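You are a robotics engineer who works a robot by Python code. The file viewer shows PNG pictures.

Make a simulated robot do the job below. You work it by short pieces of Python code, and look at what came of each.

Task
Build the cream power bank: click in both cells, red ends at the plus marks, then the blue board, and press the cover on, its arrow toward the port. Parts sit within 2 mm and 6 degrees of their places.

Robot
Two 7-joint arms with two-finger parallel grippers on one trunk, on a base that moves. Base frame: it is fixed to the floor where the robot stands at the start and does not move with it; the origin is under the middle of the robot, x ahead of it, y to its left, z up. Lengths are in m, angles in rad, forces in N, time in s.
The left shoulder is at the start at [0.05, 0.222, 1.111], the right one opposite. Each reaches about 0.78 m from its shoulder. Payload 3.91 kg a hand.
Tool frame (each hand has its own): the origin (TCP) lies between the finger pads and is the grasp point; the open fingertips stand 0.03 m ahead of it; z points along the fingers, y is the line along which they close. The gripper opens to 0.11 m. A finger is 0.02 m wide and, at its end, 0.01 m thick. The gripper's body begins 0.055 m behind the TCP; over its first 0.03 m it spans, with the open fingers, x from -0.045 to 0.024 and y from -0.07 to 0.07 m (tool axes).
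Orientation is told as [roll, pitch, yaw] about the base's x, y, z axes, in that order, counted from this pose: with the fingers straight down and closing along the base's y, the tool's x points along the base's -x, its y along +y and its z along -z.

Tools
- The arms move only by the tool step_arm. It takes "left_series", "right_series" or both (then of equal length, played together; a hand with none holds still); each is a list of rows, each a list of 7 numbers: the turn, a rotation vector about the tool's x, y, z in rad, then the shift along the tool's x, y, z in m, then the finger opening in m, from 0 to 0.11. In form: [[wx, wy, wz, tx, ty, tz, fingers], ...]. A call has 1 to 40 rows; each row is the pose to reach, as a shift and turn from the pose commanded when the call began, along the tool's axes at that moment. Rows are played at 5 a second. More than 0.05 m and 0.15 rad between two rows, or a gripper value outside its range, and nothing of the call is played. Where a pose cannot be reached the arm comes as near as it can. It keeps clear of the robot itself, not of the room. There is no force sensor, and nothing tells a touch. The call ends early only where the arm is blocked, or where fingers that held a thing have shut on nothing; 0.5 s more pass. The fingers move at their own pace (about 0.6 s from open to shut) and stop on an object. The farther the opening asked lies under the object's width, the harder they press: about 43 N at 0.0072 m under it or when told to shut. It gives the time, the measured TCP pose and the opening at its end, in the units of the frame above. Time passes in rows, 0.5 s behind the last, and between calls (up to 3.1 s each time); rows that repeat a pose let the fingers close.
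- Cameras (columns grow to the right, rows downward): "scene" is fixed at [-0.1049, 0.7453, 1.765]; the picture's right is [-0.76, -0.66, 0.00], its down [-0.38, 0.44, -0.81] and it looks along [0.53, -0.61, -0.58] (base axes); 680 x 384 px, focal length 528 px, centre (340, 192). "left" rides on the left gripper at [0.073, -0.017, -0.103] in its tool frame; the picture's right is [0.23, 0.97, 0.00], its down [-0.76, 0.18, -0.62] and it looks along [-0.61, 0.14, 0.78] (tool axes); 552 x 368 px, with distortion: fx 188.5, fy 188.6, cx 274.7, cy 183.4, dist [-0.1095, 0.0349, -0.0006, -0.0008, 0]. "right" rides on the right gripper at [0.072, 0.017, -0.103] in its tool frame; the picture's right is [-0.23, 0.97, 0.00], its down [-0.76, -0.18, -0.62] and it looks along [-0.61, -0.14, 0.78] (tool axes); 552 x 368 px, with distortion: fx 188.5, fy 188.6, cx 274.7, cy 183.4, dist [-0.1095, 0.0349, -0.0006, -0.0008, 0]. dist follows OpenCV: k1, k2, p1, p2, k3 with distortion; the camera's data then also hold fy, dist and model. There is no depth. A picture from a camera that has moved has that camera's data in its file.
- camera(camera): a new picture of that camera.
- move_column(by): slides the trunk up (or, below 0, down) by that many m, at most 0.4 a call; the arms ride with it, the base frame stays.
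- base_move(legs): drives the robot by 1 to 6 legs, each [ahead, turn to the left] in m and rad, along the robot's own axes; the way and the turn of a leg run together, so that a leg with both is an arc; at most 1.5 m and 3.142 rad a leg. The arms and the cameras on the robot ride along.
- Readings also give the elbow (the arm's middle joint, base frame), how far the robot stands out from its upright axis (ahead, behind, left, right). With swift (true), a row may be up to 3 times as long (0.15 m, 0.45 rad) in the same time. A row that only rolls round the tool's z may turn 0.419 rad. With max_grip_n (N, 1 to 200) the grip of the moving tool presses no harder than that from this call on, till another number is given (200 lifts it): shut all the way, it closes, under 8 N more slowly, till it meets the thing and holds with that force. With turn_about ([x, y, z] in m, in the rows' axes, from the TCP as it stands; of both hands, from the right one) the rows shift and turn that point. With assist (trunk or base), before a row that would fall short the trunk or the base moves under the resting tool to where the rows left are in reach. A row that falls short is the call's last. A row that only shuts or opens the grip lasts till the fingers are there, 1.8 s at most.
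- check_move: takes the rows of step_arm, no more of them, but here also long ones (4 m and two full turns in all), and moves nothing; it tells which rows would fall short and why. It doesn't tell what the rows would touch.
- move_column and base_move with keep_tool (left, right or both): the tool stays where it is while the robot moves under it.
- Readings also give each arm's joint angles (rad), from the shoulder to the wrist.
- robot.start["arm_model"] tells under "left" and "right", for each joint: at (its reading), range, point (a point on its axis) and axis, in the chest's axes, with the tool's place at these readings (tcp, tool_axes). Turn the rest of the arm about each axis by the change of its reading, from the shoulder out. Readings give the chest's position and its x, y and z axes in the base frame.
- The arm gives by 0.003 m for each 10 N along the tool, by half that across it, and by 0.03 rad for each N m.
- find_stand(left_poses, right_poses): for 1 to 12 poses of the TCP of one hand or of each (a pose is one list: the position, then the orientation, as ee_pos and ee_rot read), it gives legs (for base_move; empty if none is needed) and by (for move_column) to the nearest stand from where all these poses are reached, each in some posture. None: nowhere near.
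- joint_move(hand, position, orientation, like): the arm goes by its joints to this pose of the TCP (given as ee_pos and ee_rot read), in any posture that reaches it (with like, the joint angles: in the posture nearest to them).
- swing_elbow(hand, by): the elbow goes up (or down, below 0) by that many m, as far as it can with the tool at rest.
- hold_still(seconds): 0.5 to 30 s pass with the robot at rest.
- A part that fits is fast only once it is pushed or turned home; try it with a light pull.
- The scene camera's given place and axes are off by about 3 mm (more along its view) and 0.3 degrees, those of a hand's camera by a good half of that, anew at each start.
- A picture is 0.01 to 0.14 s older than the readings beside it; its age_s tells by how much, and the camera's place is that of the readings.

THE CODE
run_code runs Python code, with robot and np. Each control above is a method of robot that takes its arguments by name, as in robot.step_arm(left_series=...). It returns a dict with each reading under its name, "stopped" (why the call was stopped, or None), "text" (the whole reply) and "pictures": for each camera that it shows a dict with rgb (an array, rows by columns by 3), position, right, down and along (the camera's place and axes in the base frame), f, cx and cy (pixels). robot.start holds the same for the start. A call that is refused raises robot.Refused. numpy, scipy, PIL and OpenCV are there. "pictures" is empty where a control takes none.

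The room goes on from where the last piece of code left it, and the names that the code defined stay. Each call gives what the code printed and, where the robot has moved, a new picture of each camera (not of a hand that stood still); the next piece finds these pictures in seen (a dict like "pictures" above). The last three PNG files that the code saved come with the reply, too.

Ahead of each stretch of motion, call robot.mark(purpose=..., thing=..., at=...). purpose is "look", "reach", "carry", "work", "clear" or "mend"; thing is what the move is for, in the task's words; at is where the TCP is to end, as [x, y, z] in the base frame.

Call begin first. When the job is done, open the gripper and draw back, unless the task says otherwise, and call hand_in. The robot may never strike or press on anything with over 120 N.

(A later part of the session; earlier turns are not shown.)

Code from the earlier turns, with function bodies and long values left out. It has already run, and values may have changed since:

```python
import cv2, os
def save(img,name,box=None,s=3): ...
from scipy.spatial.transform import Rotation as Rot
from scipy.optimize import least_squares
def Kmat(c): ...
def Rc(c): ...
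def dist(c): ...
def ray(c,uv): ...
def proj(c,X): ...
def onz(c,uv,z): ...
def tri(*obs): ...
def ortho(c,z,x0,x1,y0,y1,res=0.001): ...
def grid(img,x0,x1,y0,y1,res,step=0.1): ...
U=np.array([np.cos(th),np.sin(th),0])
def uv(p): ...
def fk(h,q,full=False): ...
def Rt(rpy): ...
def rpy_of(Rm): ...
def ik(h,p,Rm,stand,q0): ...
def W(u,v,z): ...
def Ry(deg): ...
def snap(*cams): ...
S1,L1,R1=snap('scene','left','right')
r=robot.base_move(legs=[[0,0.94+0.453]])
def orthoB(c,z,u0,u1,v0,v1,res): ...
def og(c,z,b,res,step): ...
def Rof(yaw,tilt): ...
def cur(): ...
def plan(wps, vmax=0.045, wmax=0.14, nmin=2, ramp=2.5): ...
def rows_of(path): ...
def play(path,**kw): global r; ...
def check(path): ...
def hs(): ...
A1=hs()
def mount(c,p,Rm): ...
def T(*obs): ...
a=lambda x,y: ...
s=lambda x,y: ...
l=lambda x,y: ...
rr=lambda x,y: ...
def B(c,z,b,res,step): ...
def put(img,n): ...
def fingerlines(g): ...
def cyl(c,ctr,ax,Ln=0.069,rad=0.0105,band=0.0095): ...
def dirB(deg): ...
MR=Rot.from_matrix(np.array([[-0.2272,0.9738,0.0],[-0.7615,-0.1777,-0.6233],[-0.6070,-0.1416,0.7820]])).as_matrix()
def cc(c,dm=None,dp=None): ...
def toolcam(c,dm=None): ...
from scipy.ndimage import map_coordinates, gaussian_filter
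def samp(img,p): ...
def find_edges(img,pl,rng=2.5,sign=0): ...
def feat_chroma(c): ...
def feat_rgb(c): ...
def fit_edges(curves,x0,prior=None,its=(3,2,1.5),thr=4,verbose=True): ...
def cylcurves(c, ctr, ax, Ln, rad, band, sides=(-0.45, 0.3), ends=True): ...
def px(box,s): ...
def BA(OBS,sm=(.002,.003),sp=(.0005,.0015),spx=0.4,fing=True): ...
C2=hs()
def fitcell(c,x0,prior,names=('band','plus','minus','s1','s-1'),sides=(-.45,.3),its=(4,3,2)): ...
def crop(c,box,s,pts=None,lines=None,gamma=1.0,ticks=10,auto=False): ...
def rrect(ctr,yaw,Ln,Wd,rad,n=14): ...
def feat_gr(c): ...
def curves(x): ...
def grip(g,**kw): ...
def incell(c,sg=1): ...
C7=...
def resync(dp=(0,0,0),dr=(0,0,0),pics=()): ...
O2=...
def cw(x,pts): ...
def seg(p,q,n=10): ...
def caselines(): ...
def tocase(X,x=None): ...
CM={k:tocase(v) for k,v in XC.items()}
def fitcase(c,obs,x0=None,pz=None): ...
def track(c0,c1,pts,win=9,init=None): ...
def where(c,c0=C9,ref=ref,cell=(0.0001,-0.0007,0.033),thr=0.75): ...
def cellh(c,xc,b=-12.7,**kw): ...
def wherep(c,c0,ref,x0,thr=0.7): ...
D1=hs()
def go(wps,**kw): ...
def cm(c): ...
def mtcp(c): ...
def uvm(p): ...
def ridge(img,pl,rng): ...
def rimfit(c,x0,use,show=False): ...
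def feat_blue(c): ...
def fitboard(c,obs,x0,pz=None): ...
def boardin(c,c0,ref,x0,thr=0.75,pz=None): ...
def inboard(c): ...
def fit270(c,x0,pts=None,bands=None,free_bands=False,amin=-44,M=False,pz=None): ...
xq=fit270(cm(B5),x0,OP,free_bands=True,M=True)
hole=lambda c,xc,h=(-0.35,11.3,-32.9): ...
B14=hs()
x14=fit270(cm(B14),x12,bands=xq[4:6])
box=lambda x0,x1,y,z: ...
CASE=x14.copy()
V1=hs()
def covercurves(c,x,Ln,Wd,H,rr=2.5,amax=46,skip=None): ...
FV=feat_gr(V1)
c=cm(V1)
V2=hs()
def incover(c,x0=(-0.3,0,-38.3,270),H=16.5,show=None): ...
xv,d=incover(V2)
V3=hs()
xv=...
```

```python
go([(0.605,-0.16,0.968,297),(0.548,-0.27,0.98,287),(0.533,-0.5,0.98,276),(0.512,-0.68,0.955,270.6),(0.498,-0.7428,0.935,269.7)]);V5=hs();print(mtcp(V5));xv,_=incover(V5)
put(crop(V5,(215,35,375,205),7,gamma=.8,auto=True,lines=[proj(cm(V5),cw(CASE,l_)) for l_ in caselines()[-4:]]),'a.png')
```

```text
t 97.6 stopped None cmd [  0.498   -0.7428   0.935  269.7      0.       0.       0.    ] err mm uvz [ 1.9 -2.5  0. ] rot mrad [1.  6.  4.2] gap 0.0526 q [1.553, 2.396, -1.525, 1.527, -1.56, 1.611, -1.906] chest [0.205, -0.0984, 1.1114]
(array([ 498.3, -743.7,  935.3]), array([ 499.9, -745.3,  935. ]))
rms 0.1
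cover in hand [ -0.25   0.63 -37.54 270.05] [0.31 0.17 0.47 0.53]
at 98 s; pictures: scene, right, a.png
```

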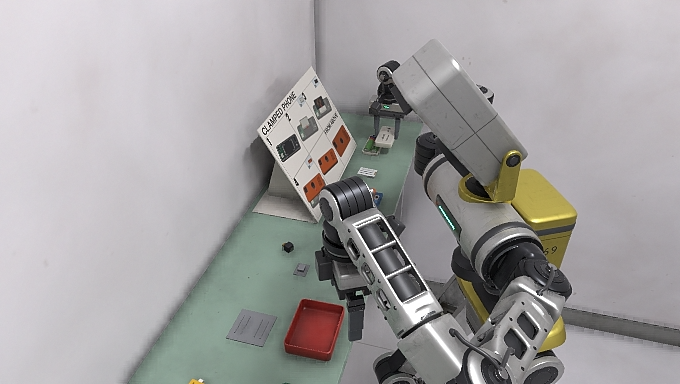

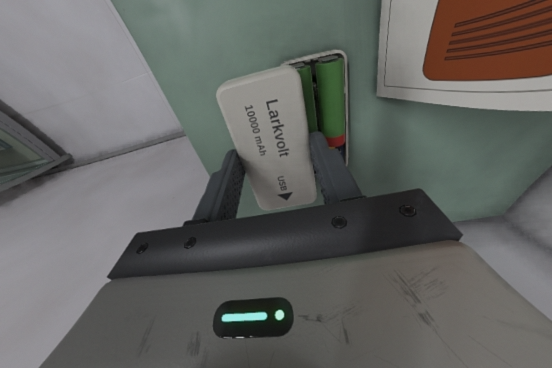

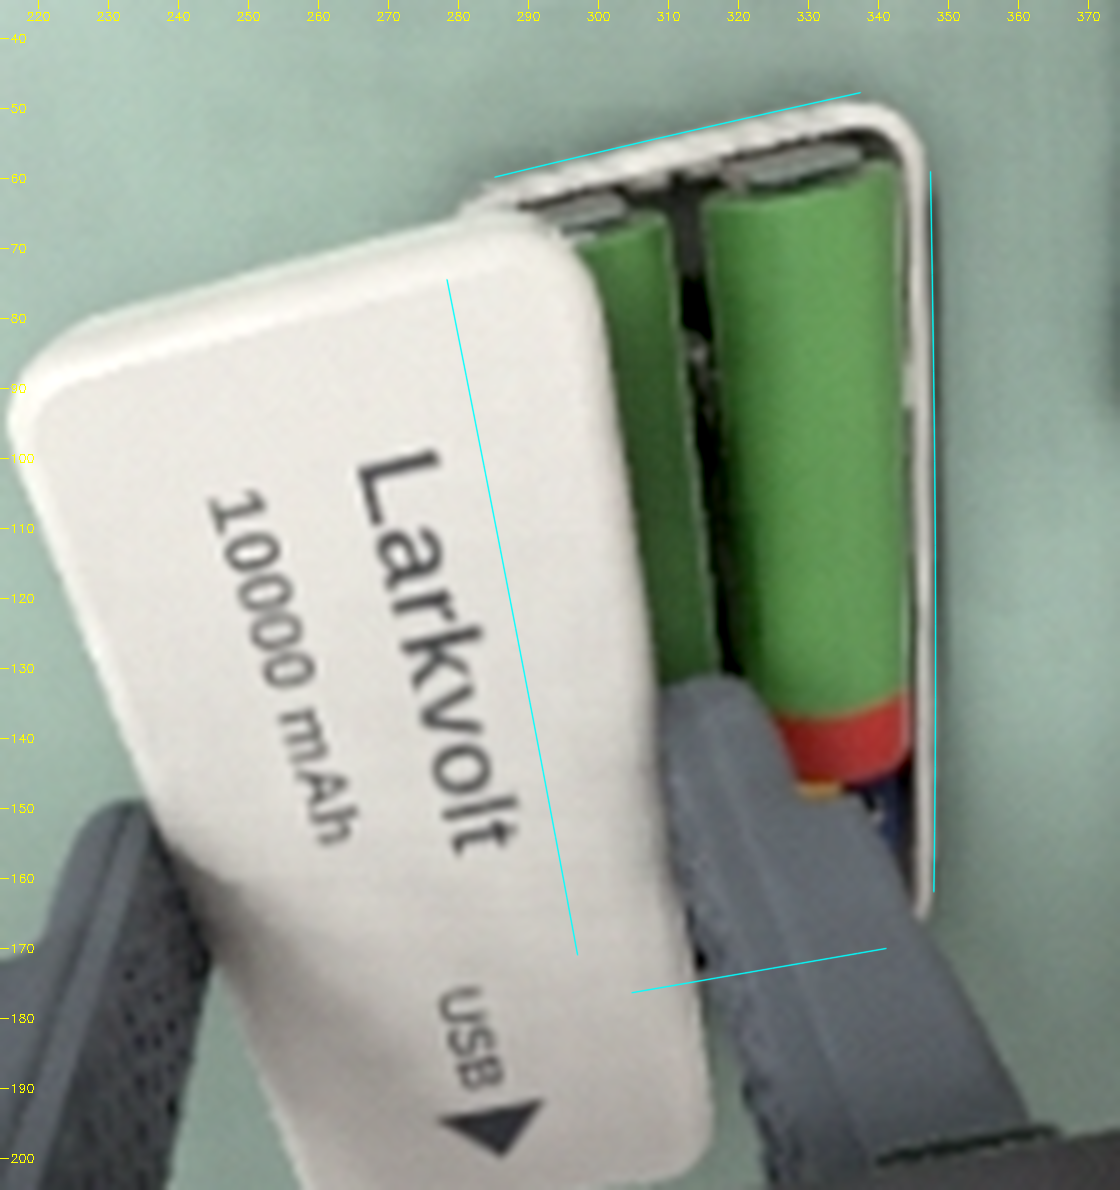

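```python
def feat_rb(c): return gaussian_filter(((c['rgb'][...,0].astype(float)+c['rgb'][...,2])/2)[...,None],(.3,.3,0))
def edgepos(c,x,p,q,axis,sign,rng=1.6,n=20):
    # mean place (case frame) of an edge near segment p-q; sign: +1 if brightness rises with the coordinate
    P_=seg(p,q,n);F=feat_rb(c)[...,0];s=np.arange(-rng-1,rng+1.01,0.05);e=np.zeros(3);e[axis]=1
    prof=np.array([map_coordinates(F,proj(c,cw(x,P_+t*e))[:,::-1].T,order=3).mean() for t in s]);g=sign*(prof[20:]-prof[:-20]);ss=s[10:-10]
    return round(p[axis]+ss[g.argmax()],2),round(g.max())
xa=rimfit(cm(C7),[538.6,-739.6,860,270.6],('FNPM',-18))
def alledges(c,x):
    print(' Mo',edgepos(c,x,[-56.7,-15,10.3],[-56.7,18,10.3],0,1),'Mi',edgepos(c,x,[-54.7,-15,10.3],[-54.7,18,10.3],0,-1),'Pi',edgepos(c,x,[54.7,-18,10.3],[54.7,18,10.3],0,1),'Po',edgepos(c,x,[56.7,-18,10.3],[56.7,18,10.3],0,-1),
    'No',edgepos(c,x,[-45,-27.3,10.3],[45,-27.3,10.3],1,1),'Ni',edgepos(c,x,[10,-25.3,10.3],[45,-25.3,10.3],1,-1),'Fi',edgepos(c,x,[10,25.3,10.3],[45,25.3,10.3],1,1),'Fo',edgepos(c,x,[-45,27.3,10.3],[-10,27.3,10.3],1,-1),edgepos(c,x,[10,27.3,10.3],[45,27.3,10.3],1,-1))
alledges(cm(C7),xa);x2=fitcase(cc(C2),{k:v for k,v in O2.items() if k!='pegN'},xa);alledges(cc(C2),x2)
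def fitV(c,x0,z=None):
    F=feat_rb(c);Fc=feat_chroma(c)
    def cu(x): return [(F,proj(c,cw(x,seg([-46,27.3,10.3],[44,27.3,10.3],30)))),(F,proj(c,cw(x,seg([-54.6,-14,10.3],[-54.6,18,10.3],16)))),(Fc,cylcurves(c,cw(x,[xq[5],12.5,11.3])[0],dirB(x[3]),.07,.0105,.0093)['band'])]
    x,sd,E=fit_edges(cu,x0,its=(1.3,1.2,1),prior=(lambda x:np.array([(x[2]-z)/1.5])) if z else None);print(x.round(2),sd.round(2));return x
xV=fitV(cm(V5),[538,-742.6,860,269.7]);alledges(cm(V5),xV)
xV=fitV(cm(V5),[538,-742.6,860,269.7],860.0);alledges(cm(V5),xV)
put(np.hstack([crop(V5,(365,65,415,110),14,auto=True),crop(B14,(320,20,370,65),14,auto=True)]),'a.png')
```

```text
rim [ 538.73 -739.83  860.55  270.42] rms 0.15 tip [-14.25 -48.71  40.45]
 Mo (np.float64(-56.75), 33) Mi (np.float64(-54.6), 44) Pi (np.float64(54.7), 49) Po (np.float64(56.7), 43) No (np.float64(-27.35), 29) Ni (np.float64(-25.15), 38) Fi (np.float64(25.25), 58) Fo (np.float64(27.4), 74) (np.float64(27.45), 68)
case [ 538.48 -739.69  859.35  270.79] rms 0.19
 Mo (np.float64(-57.45), 47) Mi (np.float64(-54.8), 76) Pi (np.float64(54.4), 27) Po (np.float64(56.85), 21) No (np.float64(-28.05), 39) Ni (np.float64(-25.6), 36) Fi (np.float64(24.9), 41) Fo (np.float64(27.15), 46) (np.float64(26.9), 41)
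rms 0.15
[ 538.13 -742.79  860.38  269.81] [0.34 0.24 0.99 0.34]
 Mo (np.float64(-57.25), 44) Mi (np.float64(-54.65), 72) Pi (np.float64(54.5), 1) Po (np.float64(56.4), 0) No (np.float64(-27.45), 0) Ni (np.float64(-25.1), 1) Fi (np.float64(25.15), 50) Fo (np.float64(27.3), 53) (np.float64(27.15), 33)
rms 0.15
[ 538.16 -742.81  860.28  269.79] [0.31 0.23 0.84 0.34]
 Mo (np.float64(-57.25), 44) Mi (np.float64(-54.65), 72) Pi (np.float64(54.55), 1) Po (np.float64(56.45), 0) No (np.float64(-27.5), 0) Ni (np.float64(-25.15), 1) Fi (np.float64(25.15), 50) Fo (np.float64(27.3), 53) (np.float64(27.15), 33)
at 98 s; pictures: a.png
```

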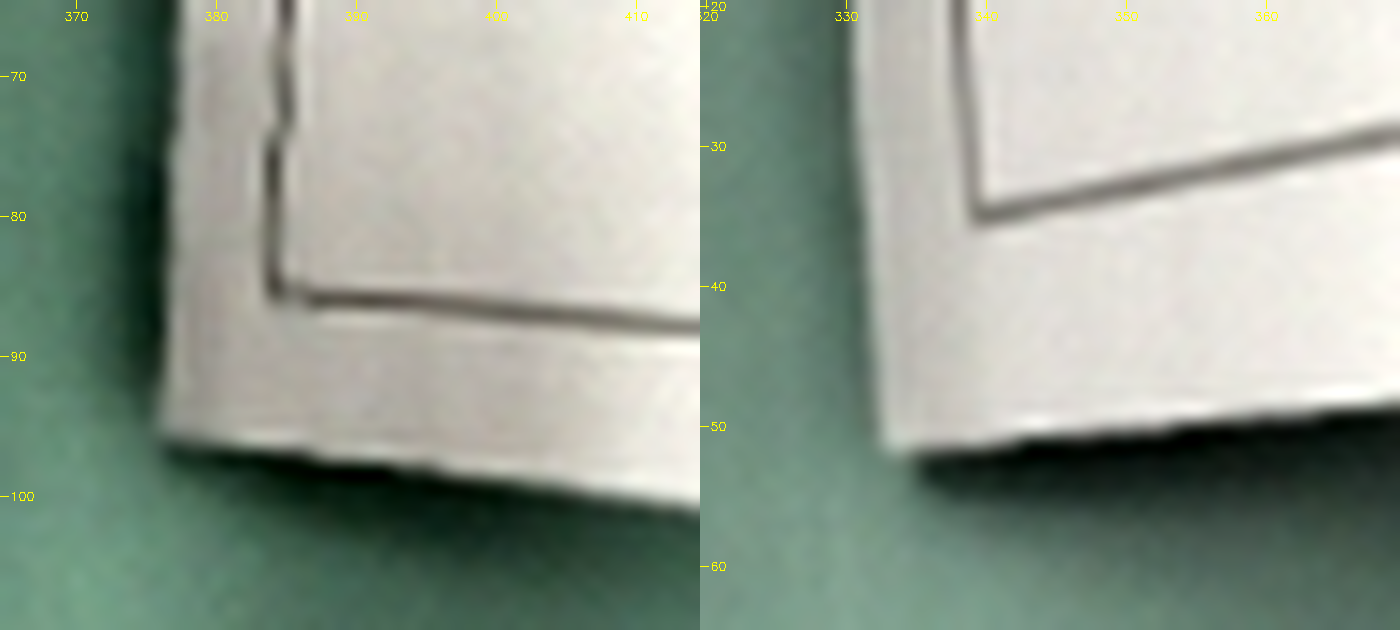

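```python
go([(0.528,-0.7433,0.932,269.6),(0.5384,-0.7433,0.9235,269.6)],vmax=0.02);V6=hs();print(mtcp(V6))
def incase(c,x):
    # camera expressed in the case's frame (m)
    d=dict(c);M=np.array([dirB(x[3]),dirB(x[3]+90),[0,0,1]]);d['position']=tocase(c['position'],x)*1e-3
    for k in('right','down','along'): d[k]=M@c[k]
    return d
ga=px((365,65),14);gb_=px((320,20),14)
LM5={'k1':ga(160,437),'k2':ga(272,296)};LM14={'k1':gb_(886-700,457),'k2':gb_(977-700,217)}
for k in LM5:
    X,e=tri((incase(cm(V5),xV),LM5[k]),(incase(cm(B14),x14),LM14[k]));CM[k]=X*1e3;print(k,X,e)
print(proj(cm(V6),cw(xV,[CM[k] for k in LM5])))
put(crop(V6,(200,45,380,215),7,gamma=.8,auto=True,lines=[proj(cm(V6),cw(xV,l_)) for l_ in caselines()[-4:]],pts=proj(cm(V6),cw(xV,[CM[k] for k in LM5]))),'a.png')
put(crop(V6,(320,75,370,120),14,auto=True),'b.png');put(crop(V6,(210,50,310,105),14,auto=True),'c.png')
```

```text
t 98.9 stopped None cmd [  0.5384  -0.7433   0.9235 269.6      0.       0.       0.    ] err mm uvz [ 0.8  0.3 -1.4] rot mrad [ 5.  -2.   2.9] gap 0.0526 q [1.555, 2.271, -1.564, 1.422, -1.557, 1.567, -1.883] chest [0.205, -0.0983, 1.1114]
(array([ 538.9, -744.9,  923.1]), array([ 539.2, -743. ,  922.1]))
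k1 [-0.0139  0.055   0.004 ] [array([ 0.1, -0.1]), array([-0.1,  0.1])]
k2 [-0.0234  0.0578  0.0115] [array([ 0.1, -0.1]), array([-0.2,  0.2])]
[[333.77629799 107.81623189]
 [339.00540496  98.12090708]]
at 99 s; pictures: scene, right, a.png, b.png, c.png
```

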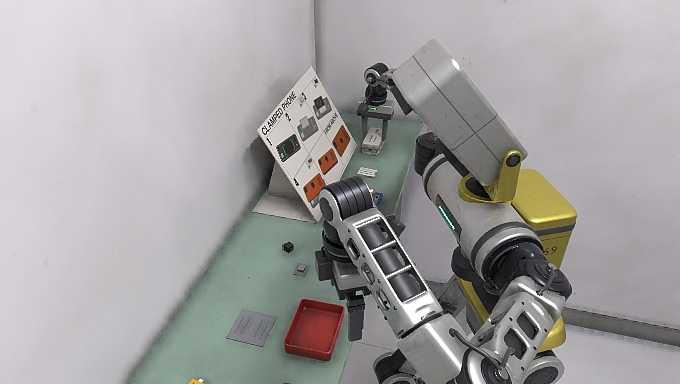

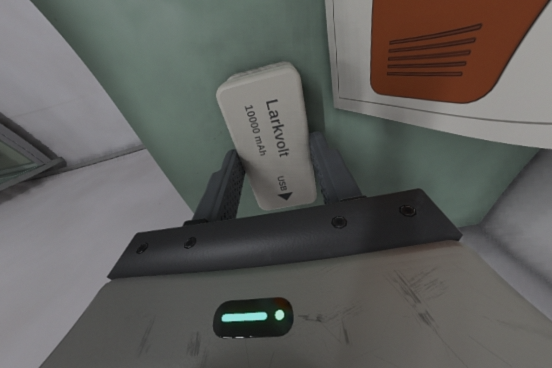

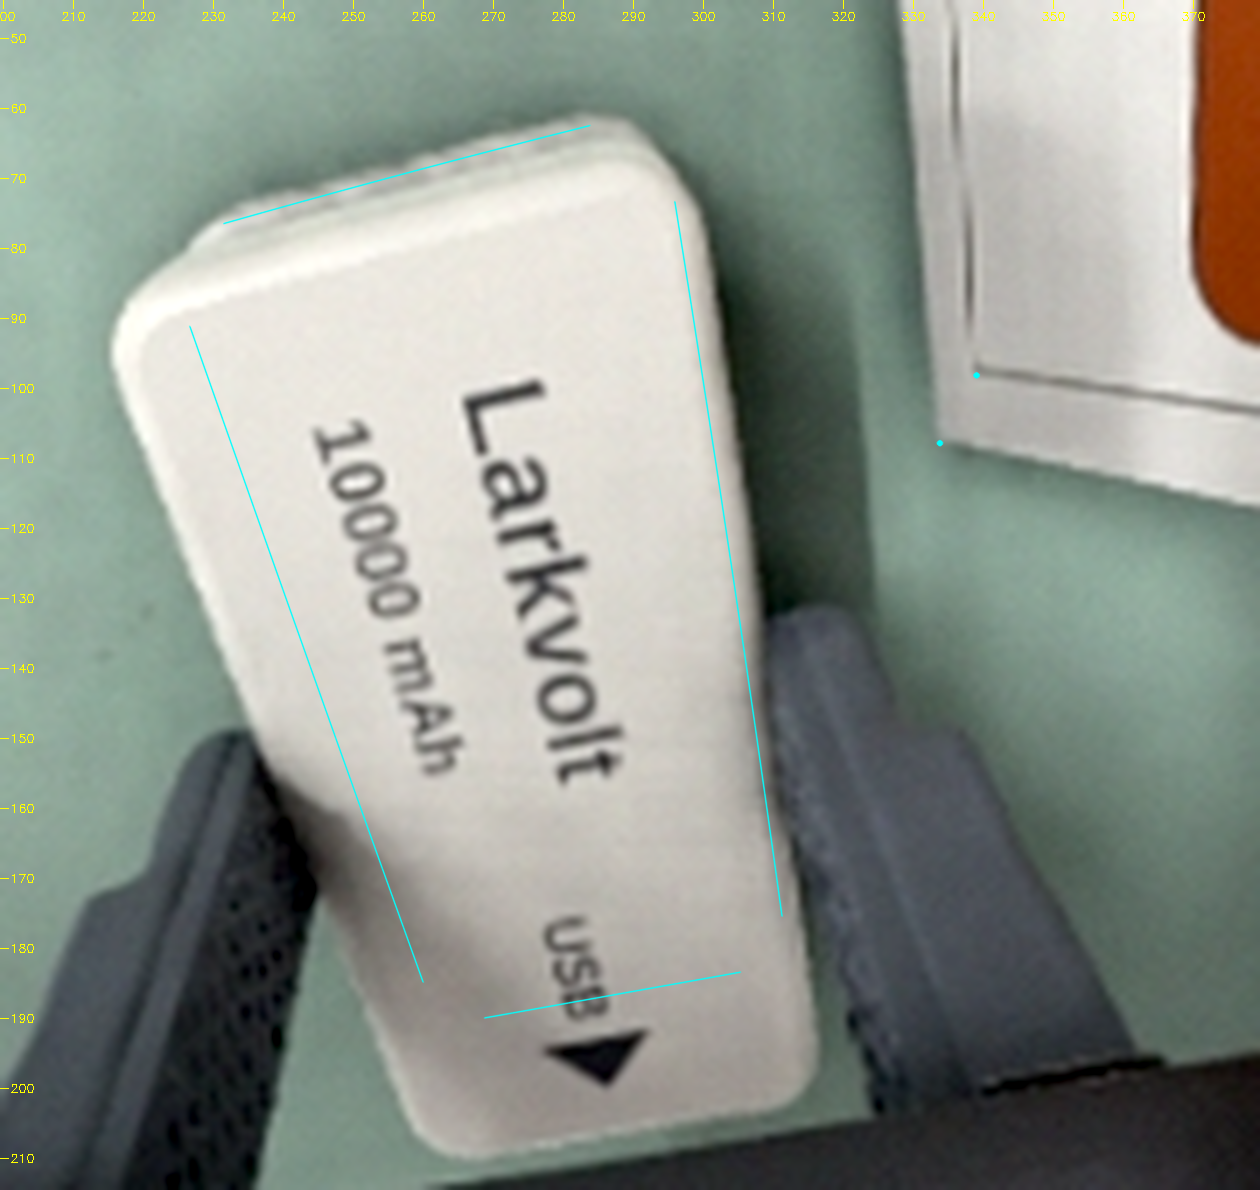

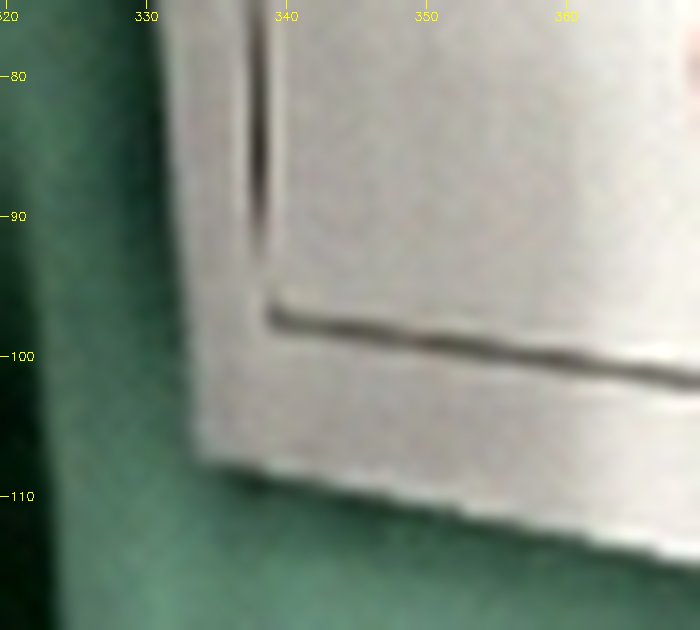

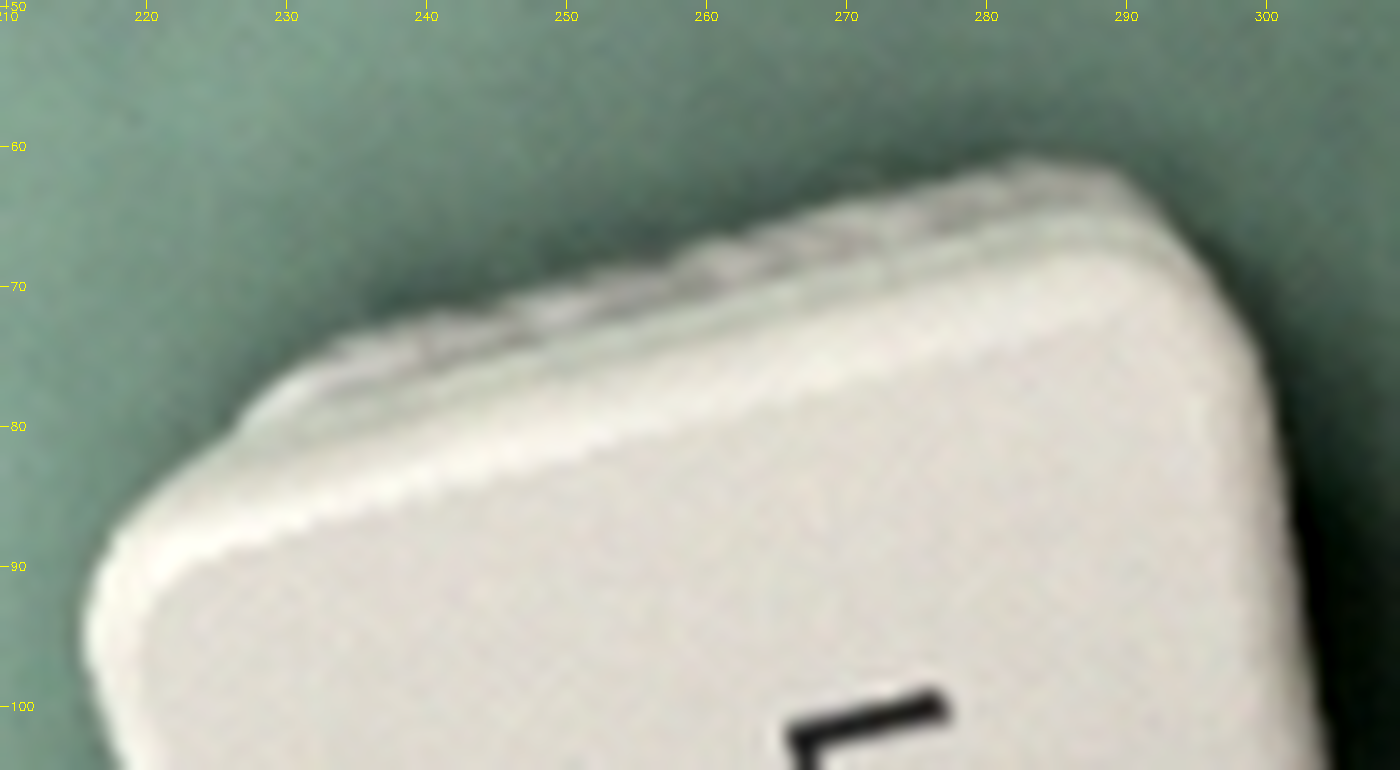

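```python
print(edgepos(cm(V6),xV,[-57.2,-15,10.3],[-57.2,18,10.3],0,1))
LM6={'k1':(333.6,107.4),'k2':(339.1,97.4)}
def landmarks(c,x0):
    init=proj(c,cw(x0,[CM[k] for k in LM6]));p,s_=track(V6,c,list(LM6.values()),win=9,init=init)
    sol=least_squares(lambda y:(proj(c,cw([*y,*x0[2:]],[CM[k] for k in LM6]))-p).ravel(),x0[:2]);x=np.r_[sol.x,x0[2:]]
    print('case',x.round(2),s_.round(2),'Mo',edgepos(c,x,[-57.2,-15,10.3],[-57.2,18,10.3],0,1),'cover in case',hole(c,x,(-0.28,0.55,-37.8)));return x
xl=landmarks(cm(V6),xV)
tu,tv=(xl[0]+0.28)*1e-3,(xl[1]-0.55)*1e-3;print(tu,tv)
assert abs(tu-0.5384)<0.001 and abs(tv+0.743)<0.001
go([(tu,tv,0.9205),(tu,tv,0.9115)],vmax=0.007);V7=hs();print(mtcp(V7));xl=landmarks(cm(V7),xl);incover(V7)
put(crop(V7,(210,50,310,105),14,auto=True),'c.png')
```

```text
(np.float64(-58.0), 29)
case [ 538.15 -742.33  860.28  269.79] [1. 1.] Mo (np.float64(-57.55), 29) cover in case [ 0.26  0.05 25.42]
0.5384311404552554 -0.7428849691835407
t 100.2 stopped None cmd [  0.5384  -0.7429   0.9115 269.6      0.       0.       0.    ] err mm uvz [-0.4 -0.2 -0.9] rot mrad [ 5.  -2.   2.9] gap 0.0526 q [1.566, 2.276, -1.602, 1.429, -1.559, 1.536, -1.883] chest [0.2049, -0.0983, 1.1114]
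(array([ 537.8, -743.5,  911. ]), array([ 538.1, -743.1,  910.6]))
case [ 538.82 -743.11  860.28  269.79] [0.8  0.76] Mo (np.float64(-57.8), 41) cover in case [-0.89 -0.59 13.42]
rms 0.12
cover in hand [ -0.28   1.06 -37.45 269.97] [0.31 0.17 0.48 0.51]
at 100 s; pictures: scene, right, c.png
```

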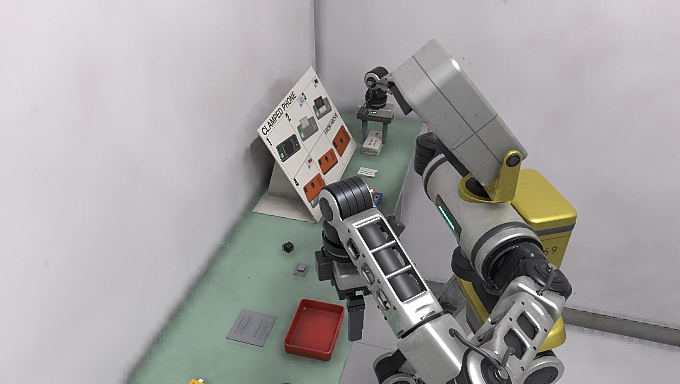

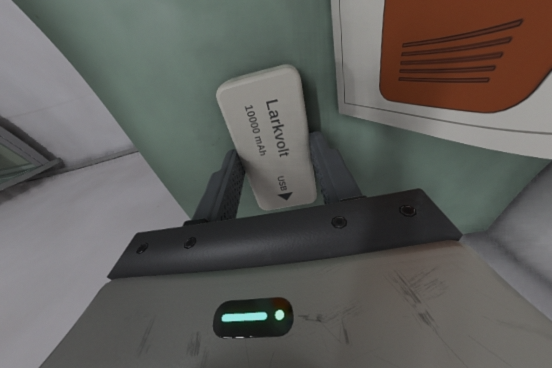

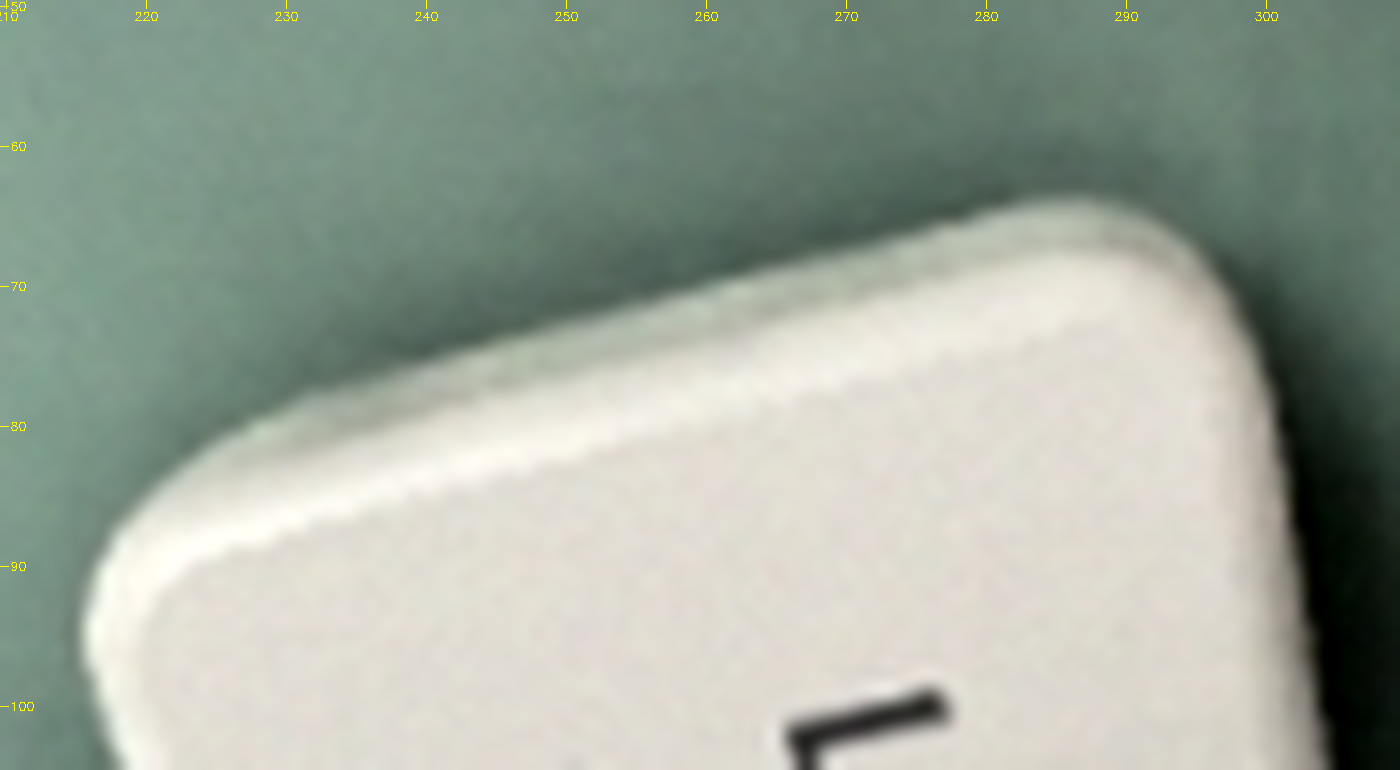

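```python
tu,tv=0.5388,-0.7434
robot.mark(purpose='work',thing='cover',at=list(W(tu,tv,0.9085)))
play(np.array([[tu,tv,z,269.6,0,0,0] for z in (0.9105,0.908,0.905,0.902)]));V8=hs();print(mtcp(V8))
# hand height from the landmarks and the bench edge
def handmove(c0,c1):
    k=cm(c0);X=np.vstack([cw(xl,[CM['k1'],CM['k2']]),W(0.4821,-0.7345,0.8585),W(0.4906,-0.7301,0.8585)])
    pl=[]
    for p in ((402,46),(400,79),(488,80),(383,97)):
        d=ray(k,p);n=U-0.58*np.array([0,0,1]);X0=cw(xl,CM['k2'])[0];pl.append(k['position']+d*((X0-k['position'])@n)/(d@n))
    X=np.vstack([X,pl]);p0=proj(k,X);p,s_=track(c0,c1,list(p0),win=11);ok=s_>0.7
    def f(y):
        d=dict(c0);d['cR']=Rot.concatenate([Rot.from_matrix(Rc(c0).T@MR),Rot.from_matrix(c0['mR'])]).mean().as_matrix()
        return np.r_[(proj(cc(d,dp=y*1e-3),X)-p)[ok].ravel()/0.25,y[3:]/6]
    y=least_squares(f,np.zeros(6),loss='soft_l1').x;print('hand moved',uvm(y[:3]*1e-3),uvm(y[3:]*1e-3),s_.round(2));return y
handmove(V7,V8);incover(V8)
put(np.hstack([crop(c,(205,55,350,220),6,gamma=.8) for c in (V7,V8)]),'a.png')
```

```text
t 101.3 stopped None cmd [  0.5388  -0.7434   0.902  269.6      0.       0.       0.    ] err mm uvz [ 0.2 -0.5  6.2] rot mrad [ 1.  -5.   3.9] gap 0.0526 q [1.587, 2.274, -1.614, 1.422, -1.573, 1.536, -1.885] chest [0.2028, -0.098, 1.1093]
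(array([ 539.3, -742.5,  908.2]), array([ 539. , -743.9,  908.2]))
hand moved [ 0.6 -0.8 -3.8] [0.6 0.  0.8] [0.95 0.96 0.68 0.68 0.94 0.98 0.66 0.99]
rms 0.11
cover in hand [ -0.25   1.38 -37.43 270.03] [0.3  0.16 0.47 0.51]
at 101 s; pictures: scene, right, a.png
```

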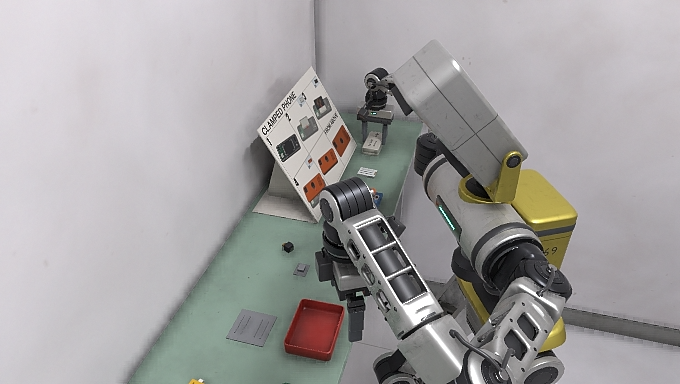

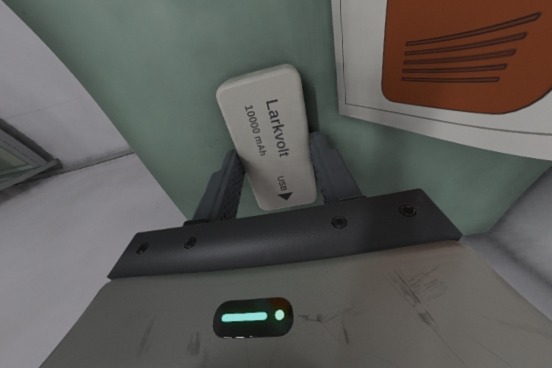

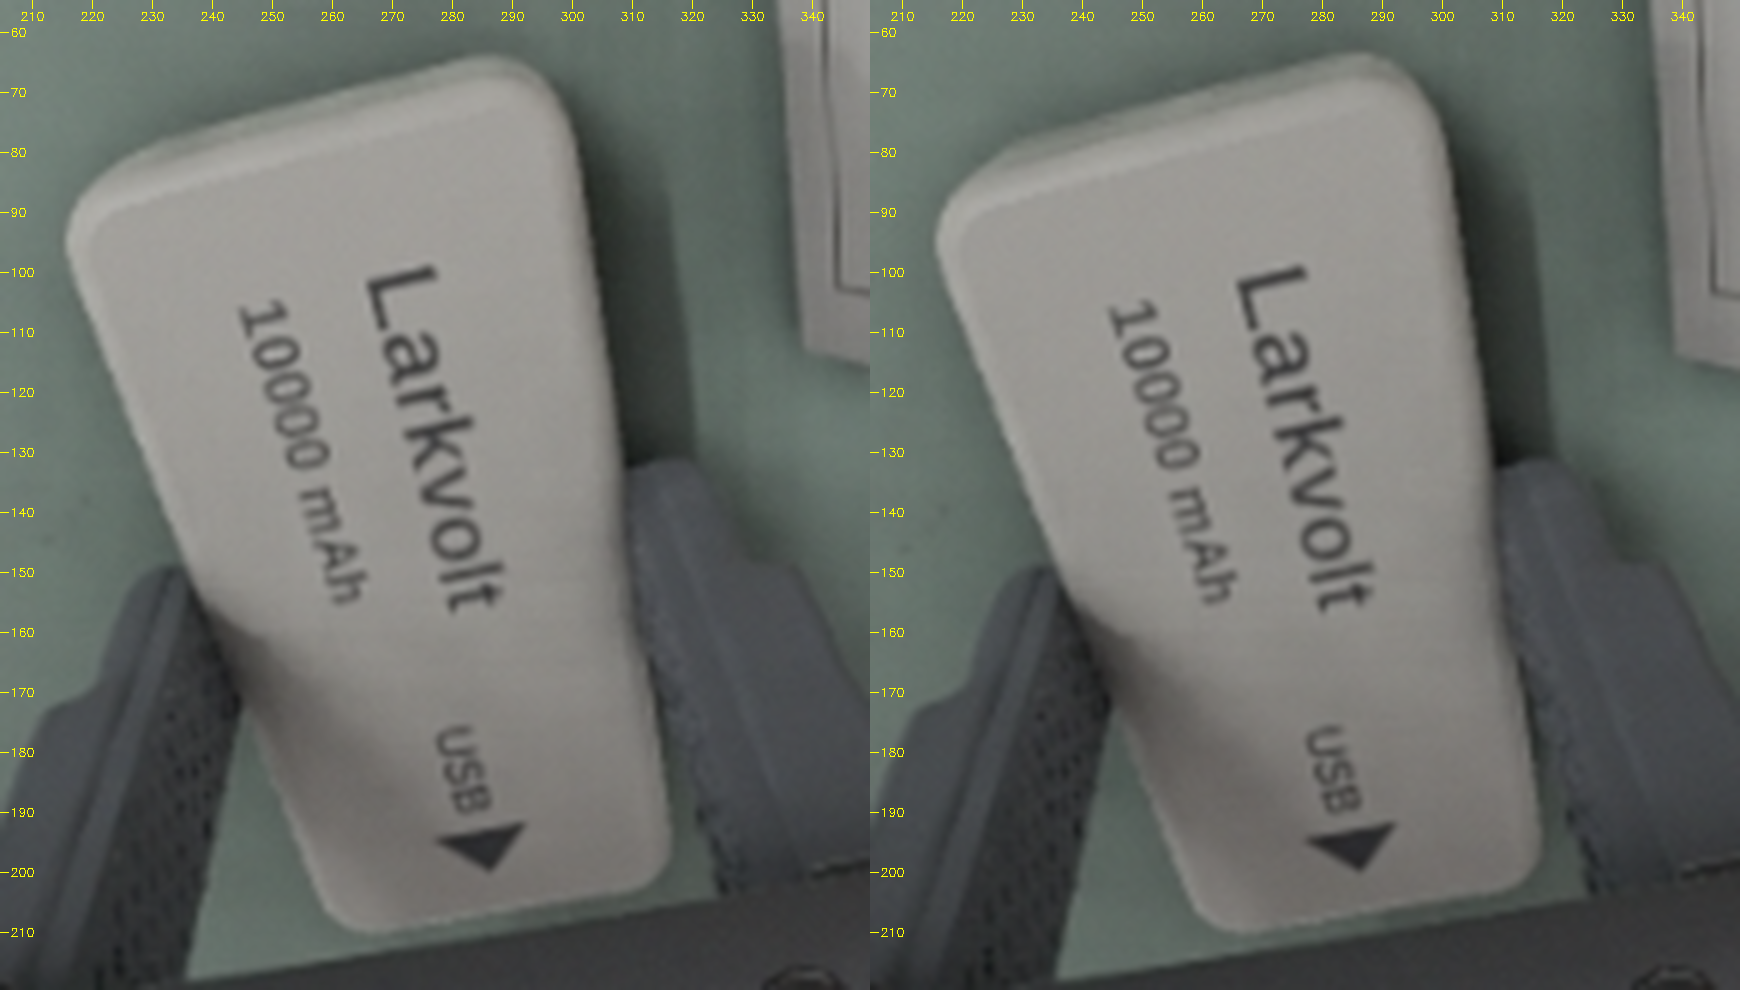

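```python
play(np.array([[tu,tv,z,269.6,0,0,0] for z in (0.8995,0.8968,0.8945)]));V9=hs();print(mtcp(V9))
handmove(V8,V9);incover(V9)
tp=[(266,101),(285,194),(258,140)];print(track(V8,V9,tp)[0]-tp)
put(np.hstack([crop(c,(205,55,350,220),6,gamma=.8) for c in (V8,V9)]),'a.png')
```

```text
t 102.1 stopped None cmd [  0.5388  -0.7434   0.8945 269.6      0.       0.       0.    ] err mm uvz [ 0.1 -0.3 13.5] rot mrad [ 1.  -9.   2.9] gap 0.0526 q [1.588, 2.271, -1.62, 1.417, -1.571, 1.527, -1.888] chest [0.2022, -0.0979, 1.11]
(array([ 539.4, -744.3,  907.8]), array([ 538.9, -743.7,  908. ]))
hand moved [ 0.2  0.1 -0.7] [-2.   2.5 -3.8] [0.98 0.99 0.73 0.81 0.98 0.97 0.99 1.  ]
rms 0.1
cover in hand [ -0.24   1.41 -37.3  270.01] [0.3  0.16 0.47 0.5 ]
[[0. 0.]
 [0. 0.]
 [0. 0.]]
at 102 s; pictures: scene, a.png
```

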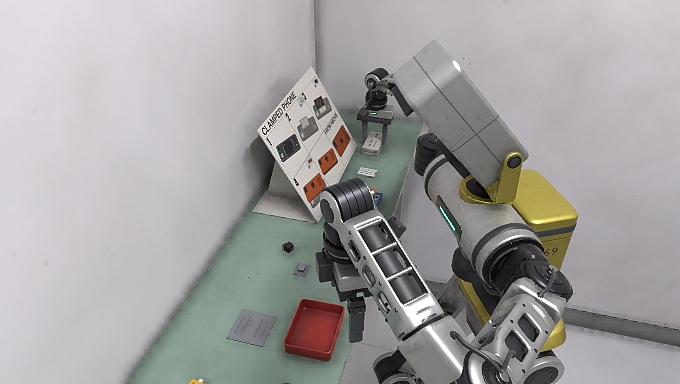

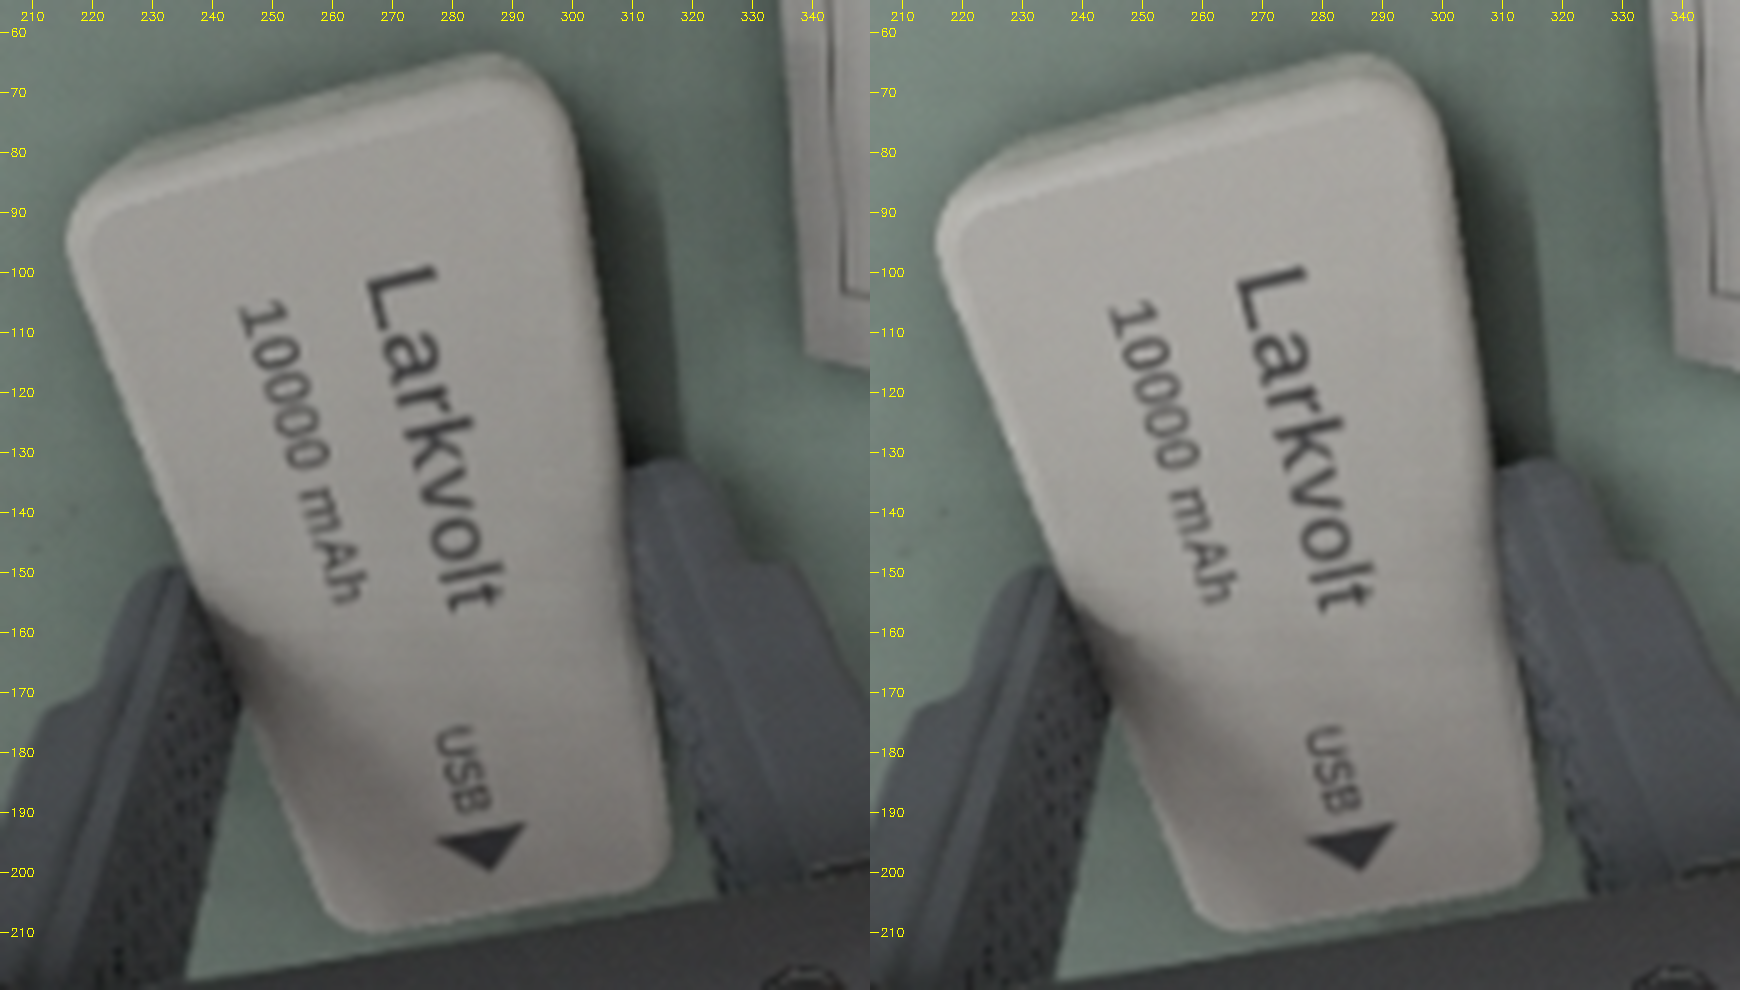

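```python
S9=snap('scene')
go([(tu,tv,0.9135)],vmax=0.009);V10=hs();print(mtcp(V10));S10=snap('scene')
handmove(V8,V10);incover(V10);print(track(V8,V10,tp)[0]-tp)
put(np.vstack([crop(c,(210,55,350,100),11,auto=True) for c in (V7,V9,V10)]),'a.png')
put(np.hstack([crop(c,(353,120,393,165),18) for c in (S9,S10)]),'b.png')
```

```text
t 103.6 stopped None cmd [  0.5388  -0.7434   0.9135 269.6      0.       0.       0.    ] err mm uvz [ 1.3 -1.7 -0.5] rot mrad [ 3.  -0.   2.9] gap 0.0526 q [1.566, 2.269, -1.593, 1.417, -1.56, 1.546, -1.887] chest [0.204, -0.0991, 1.1105]
(array([ 540.3, -745.6,  912.7]), array([ 540.1, -745.1,  913. ]))
hand moved [ 0.9 -0.8  4.5] [ 1.8 -0.1 -0.2] [0.86 0.9  0.59 0.68 0.55 0.88 0.64 0.99]
rms 0.11
cover in hand [ -0.26   1.49 -37.27 269.99] [0.3  0.16 0.47 0.5 ]
[[0.         0.16666667]
 [0.         0.        ]
 [0.         0.16666667]]
at 104 s; pictures: scene, right, a.png, b.png
```

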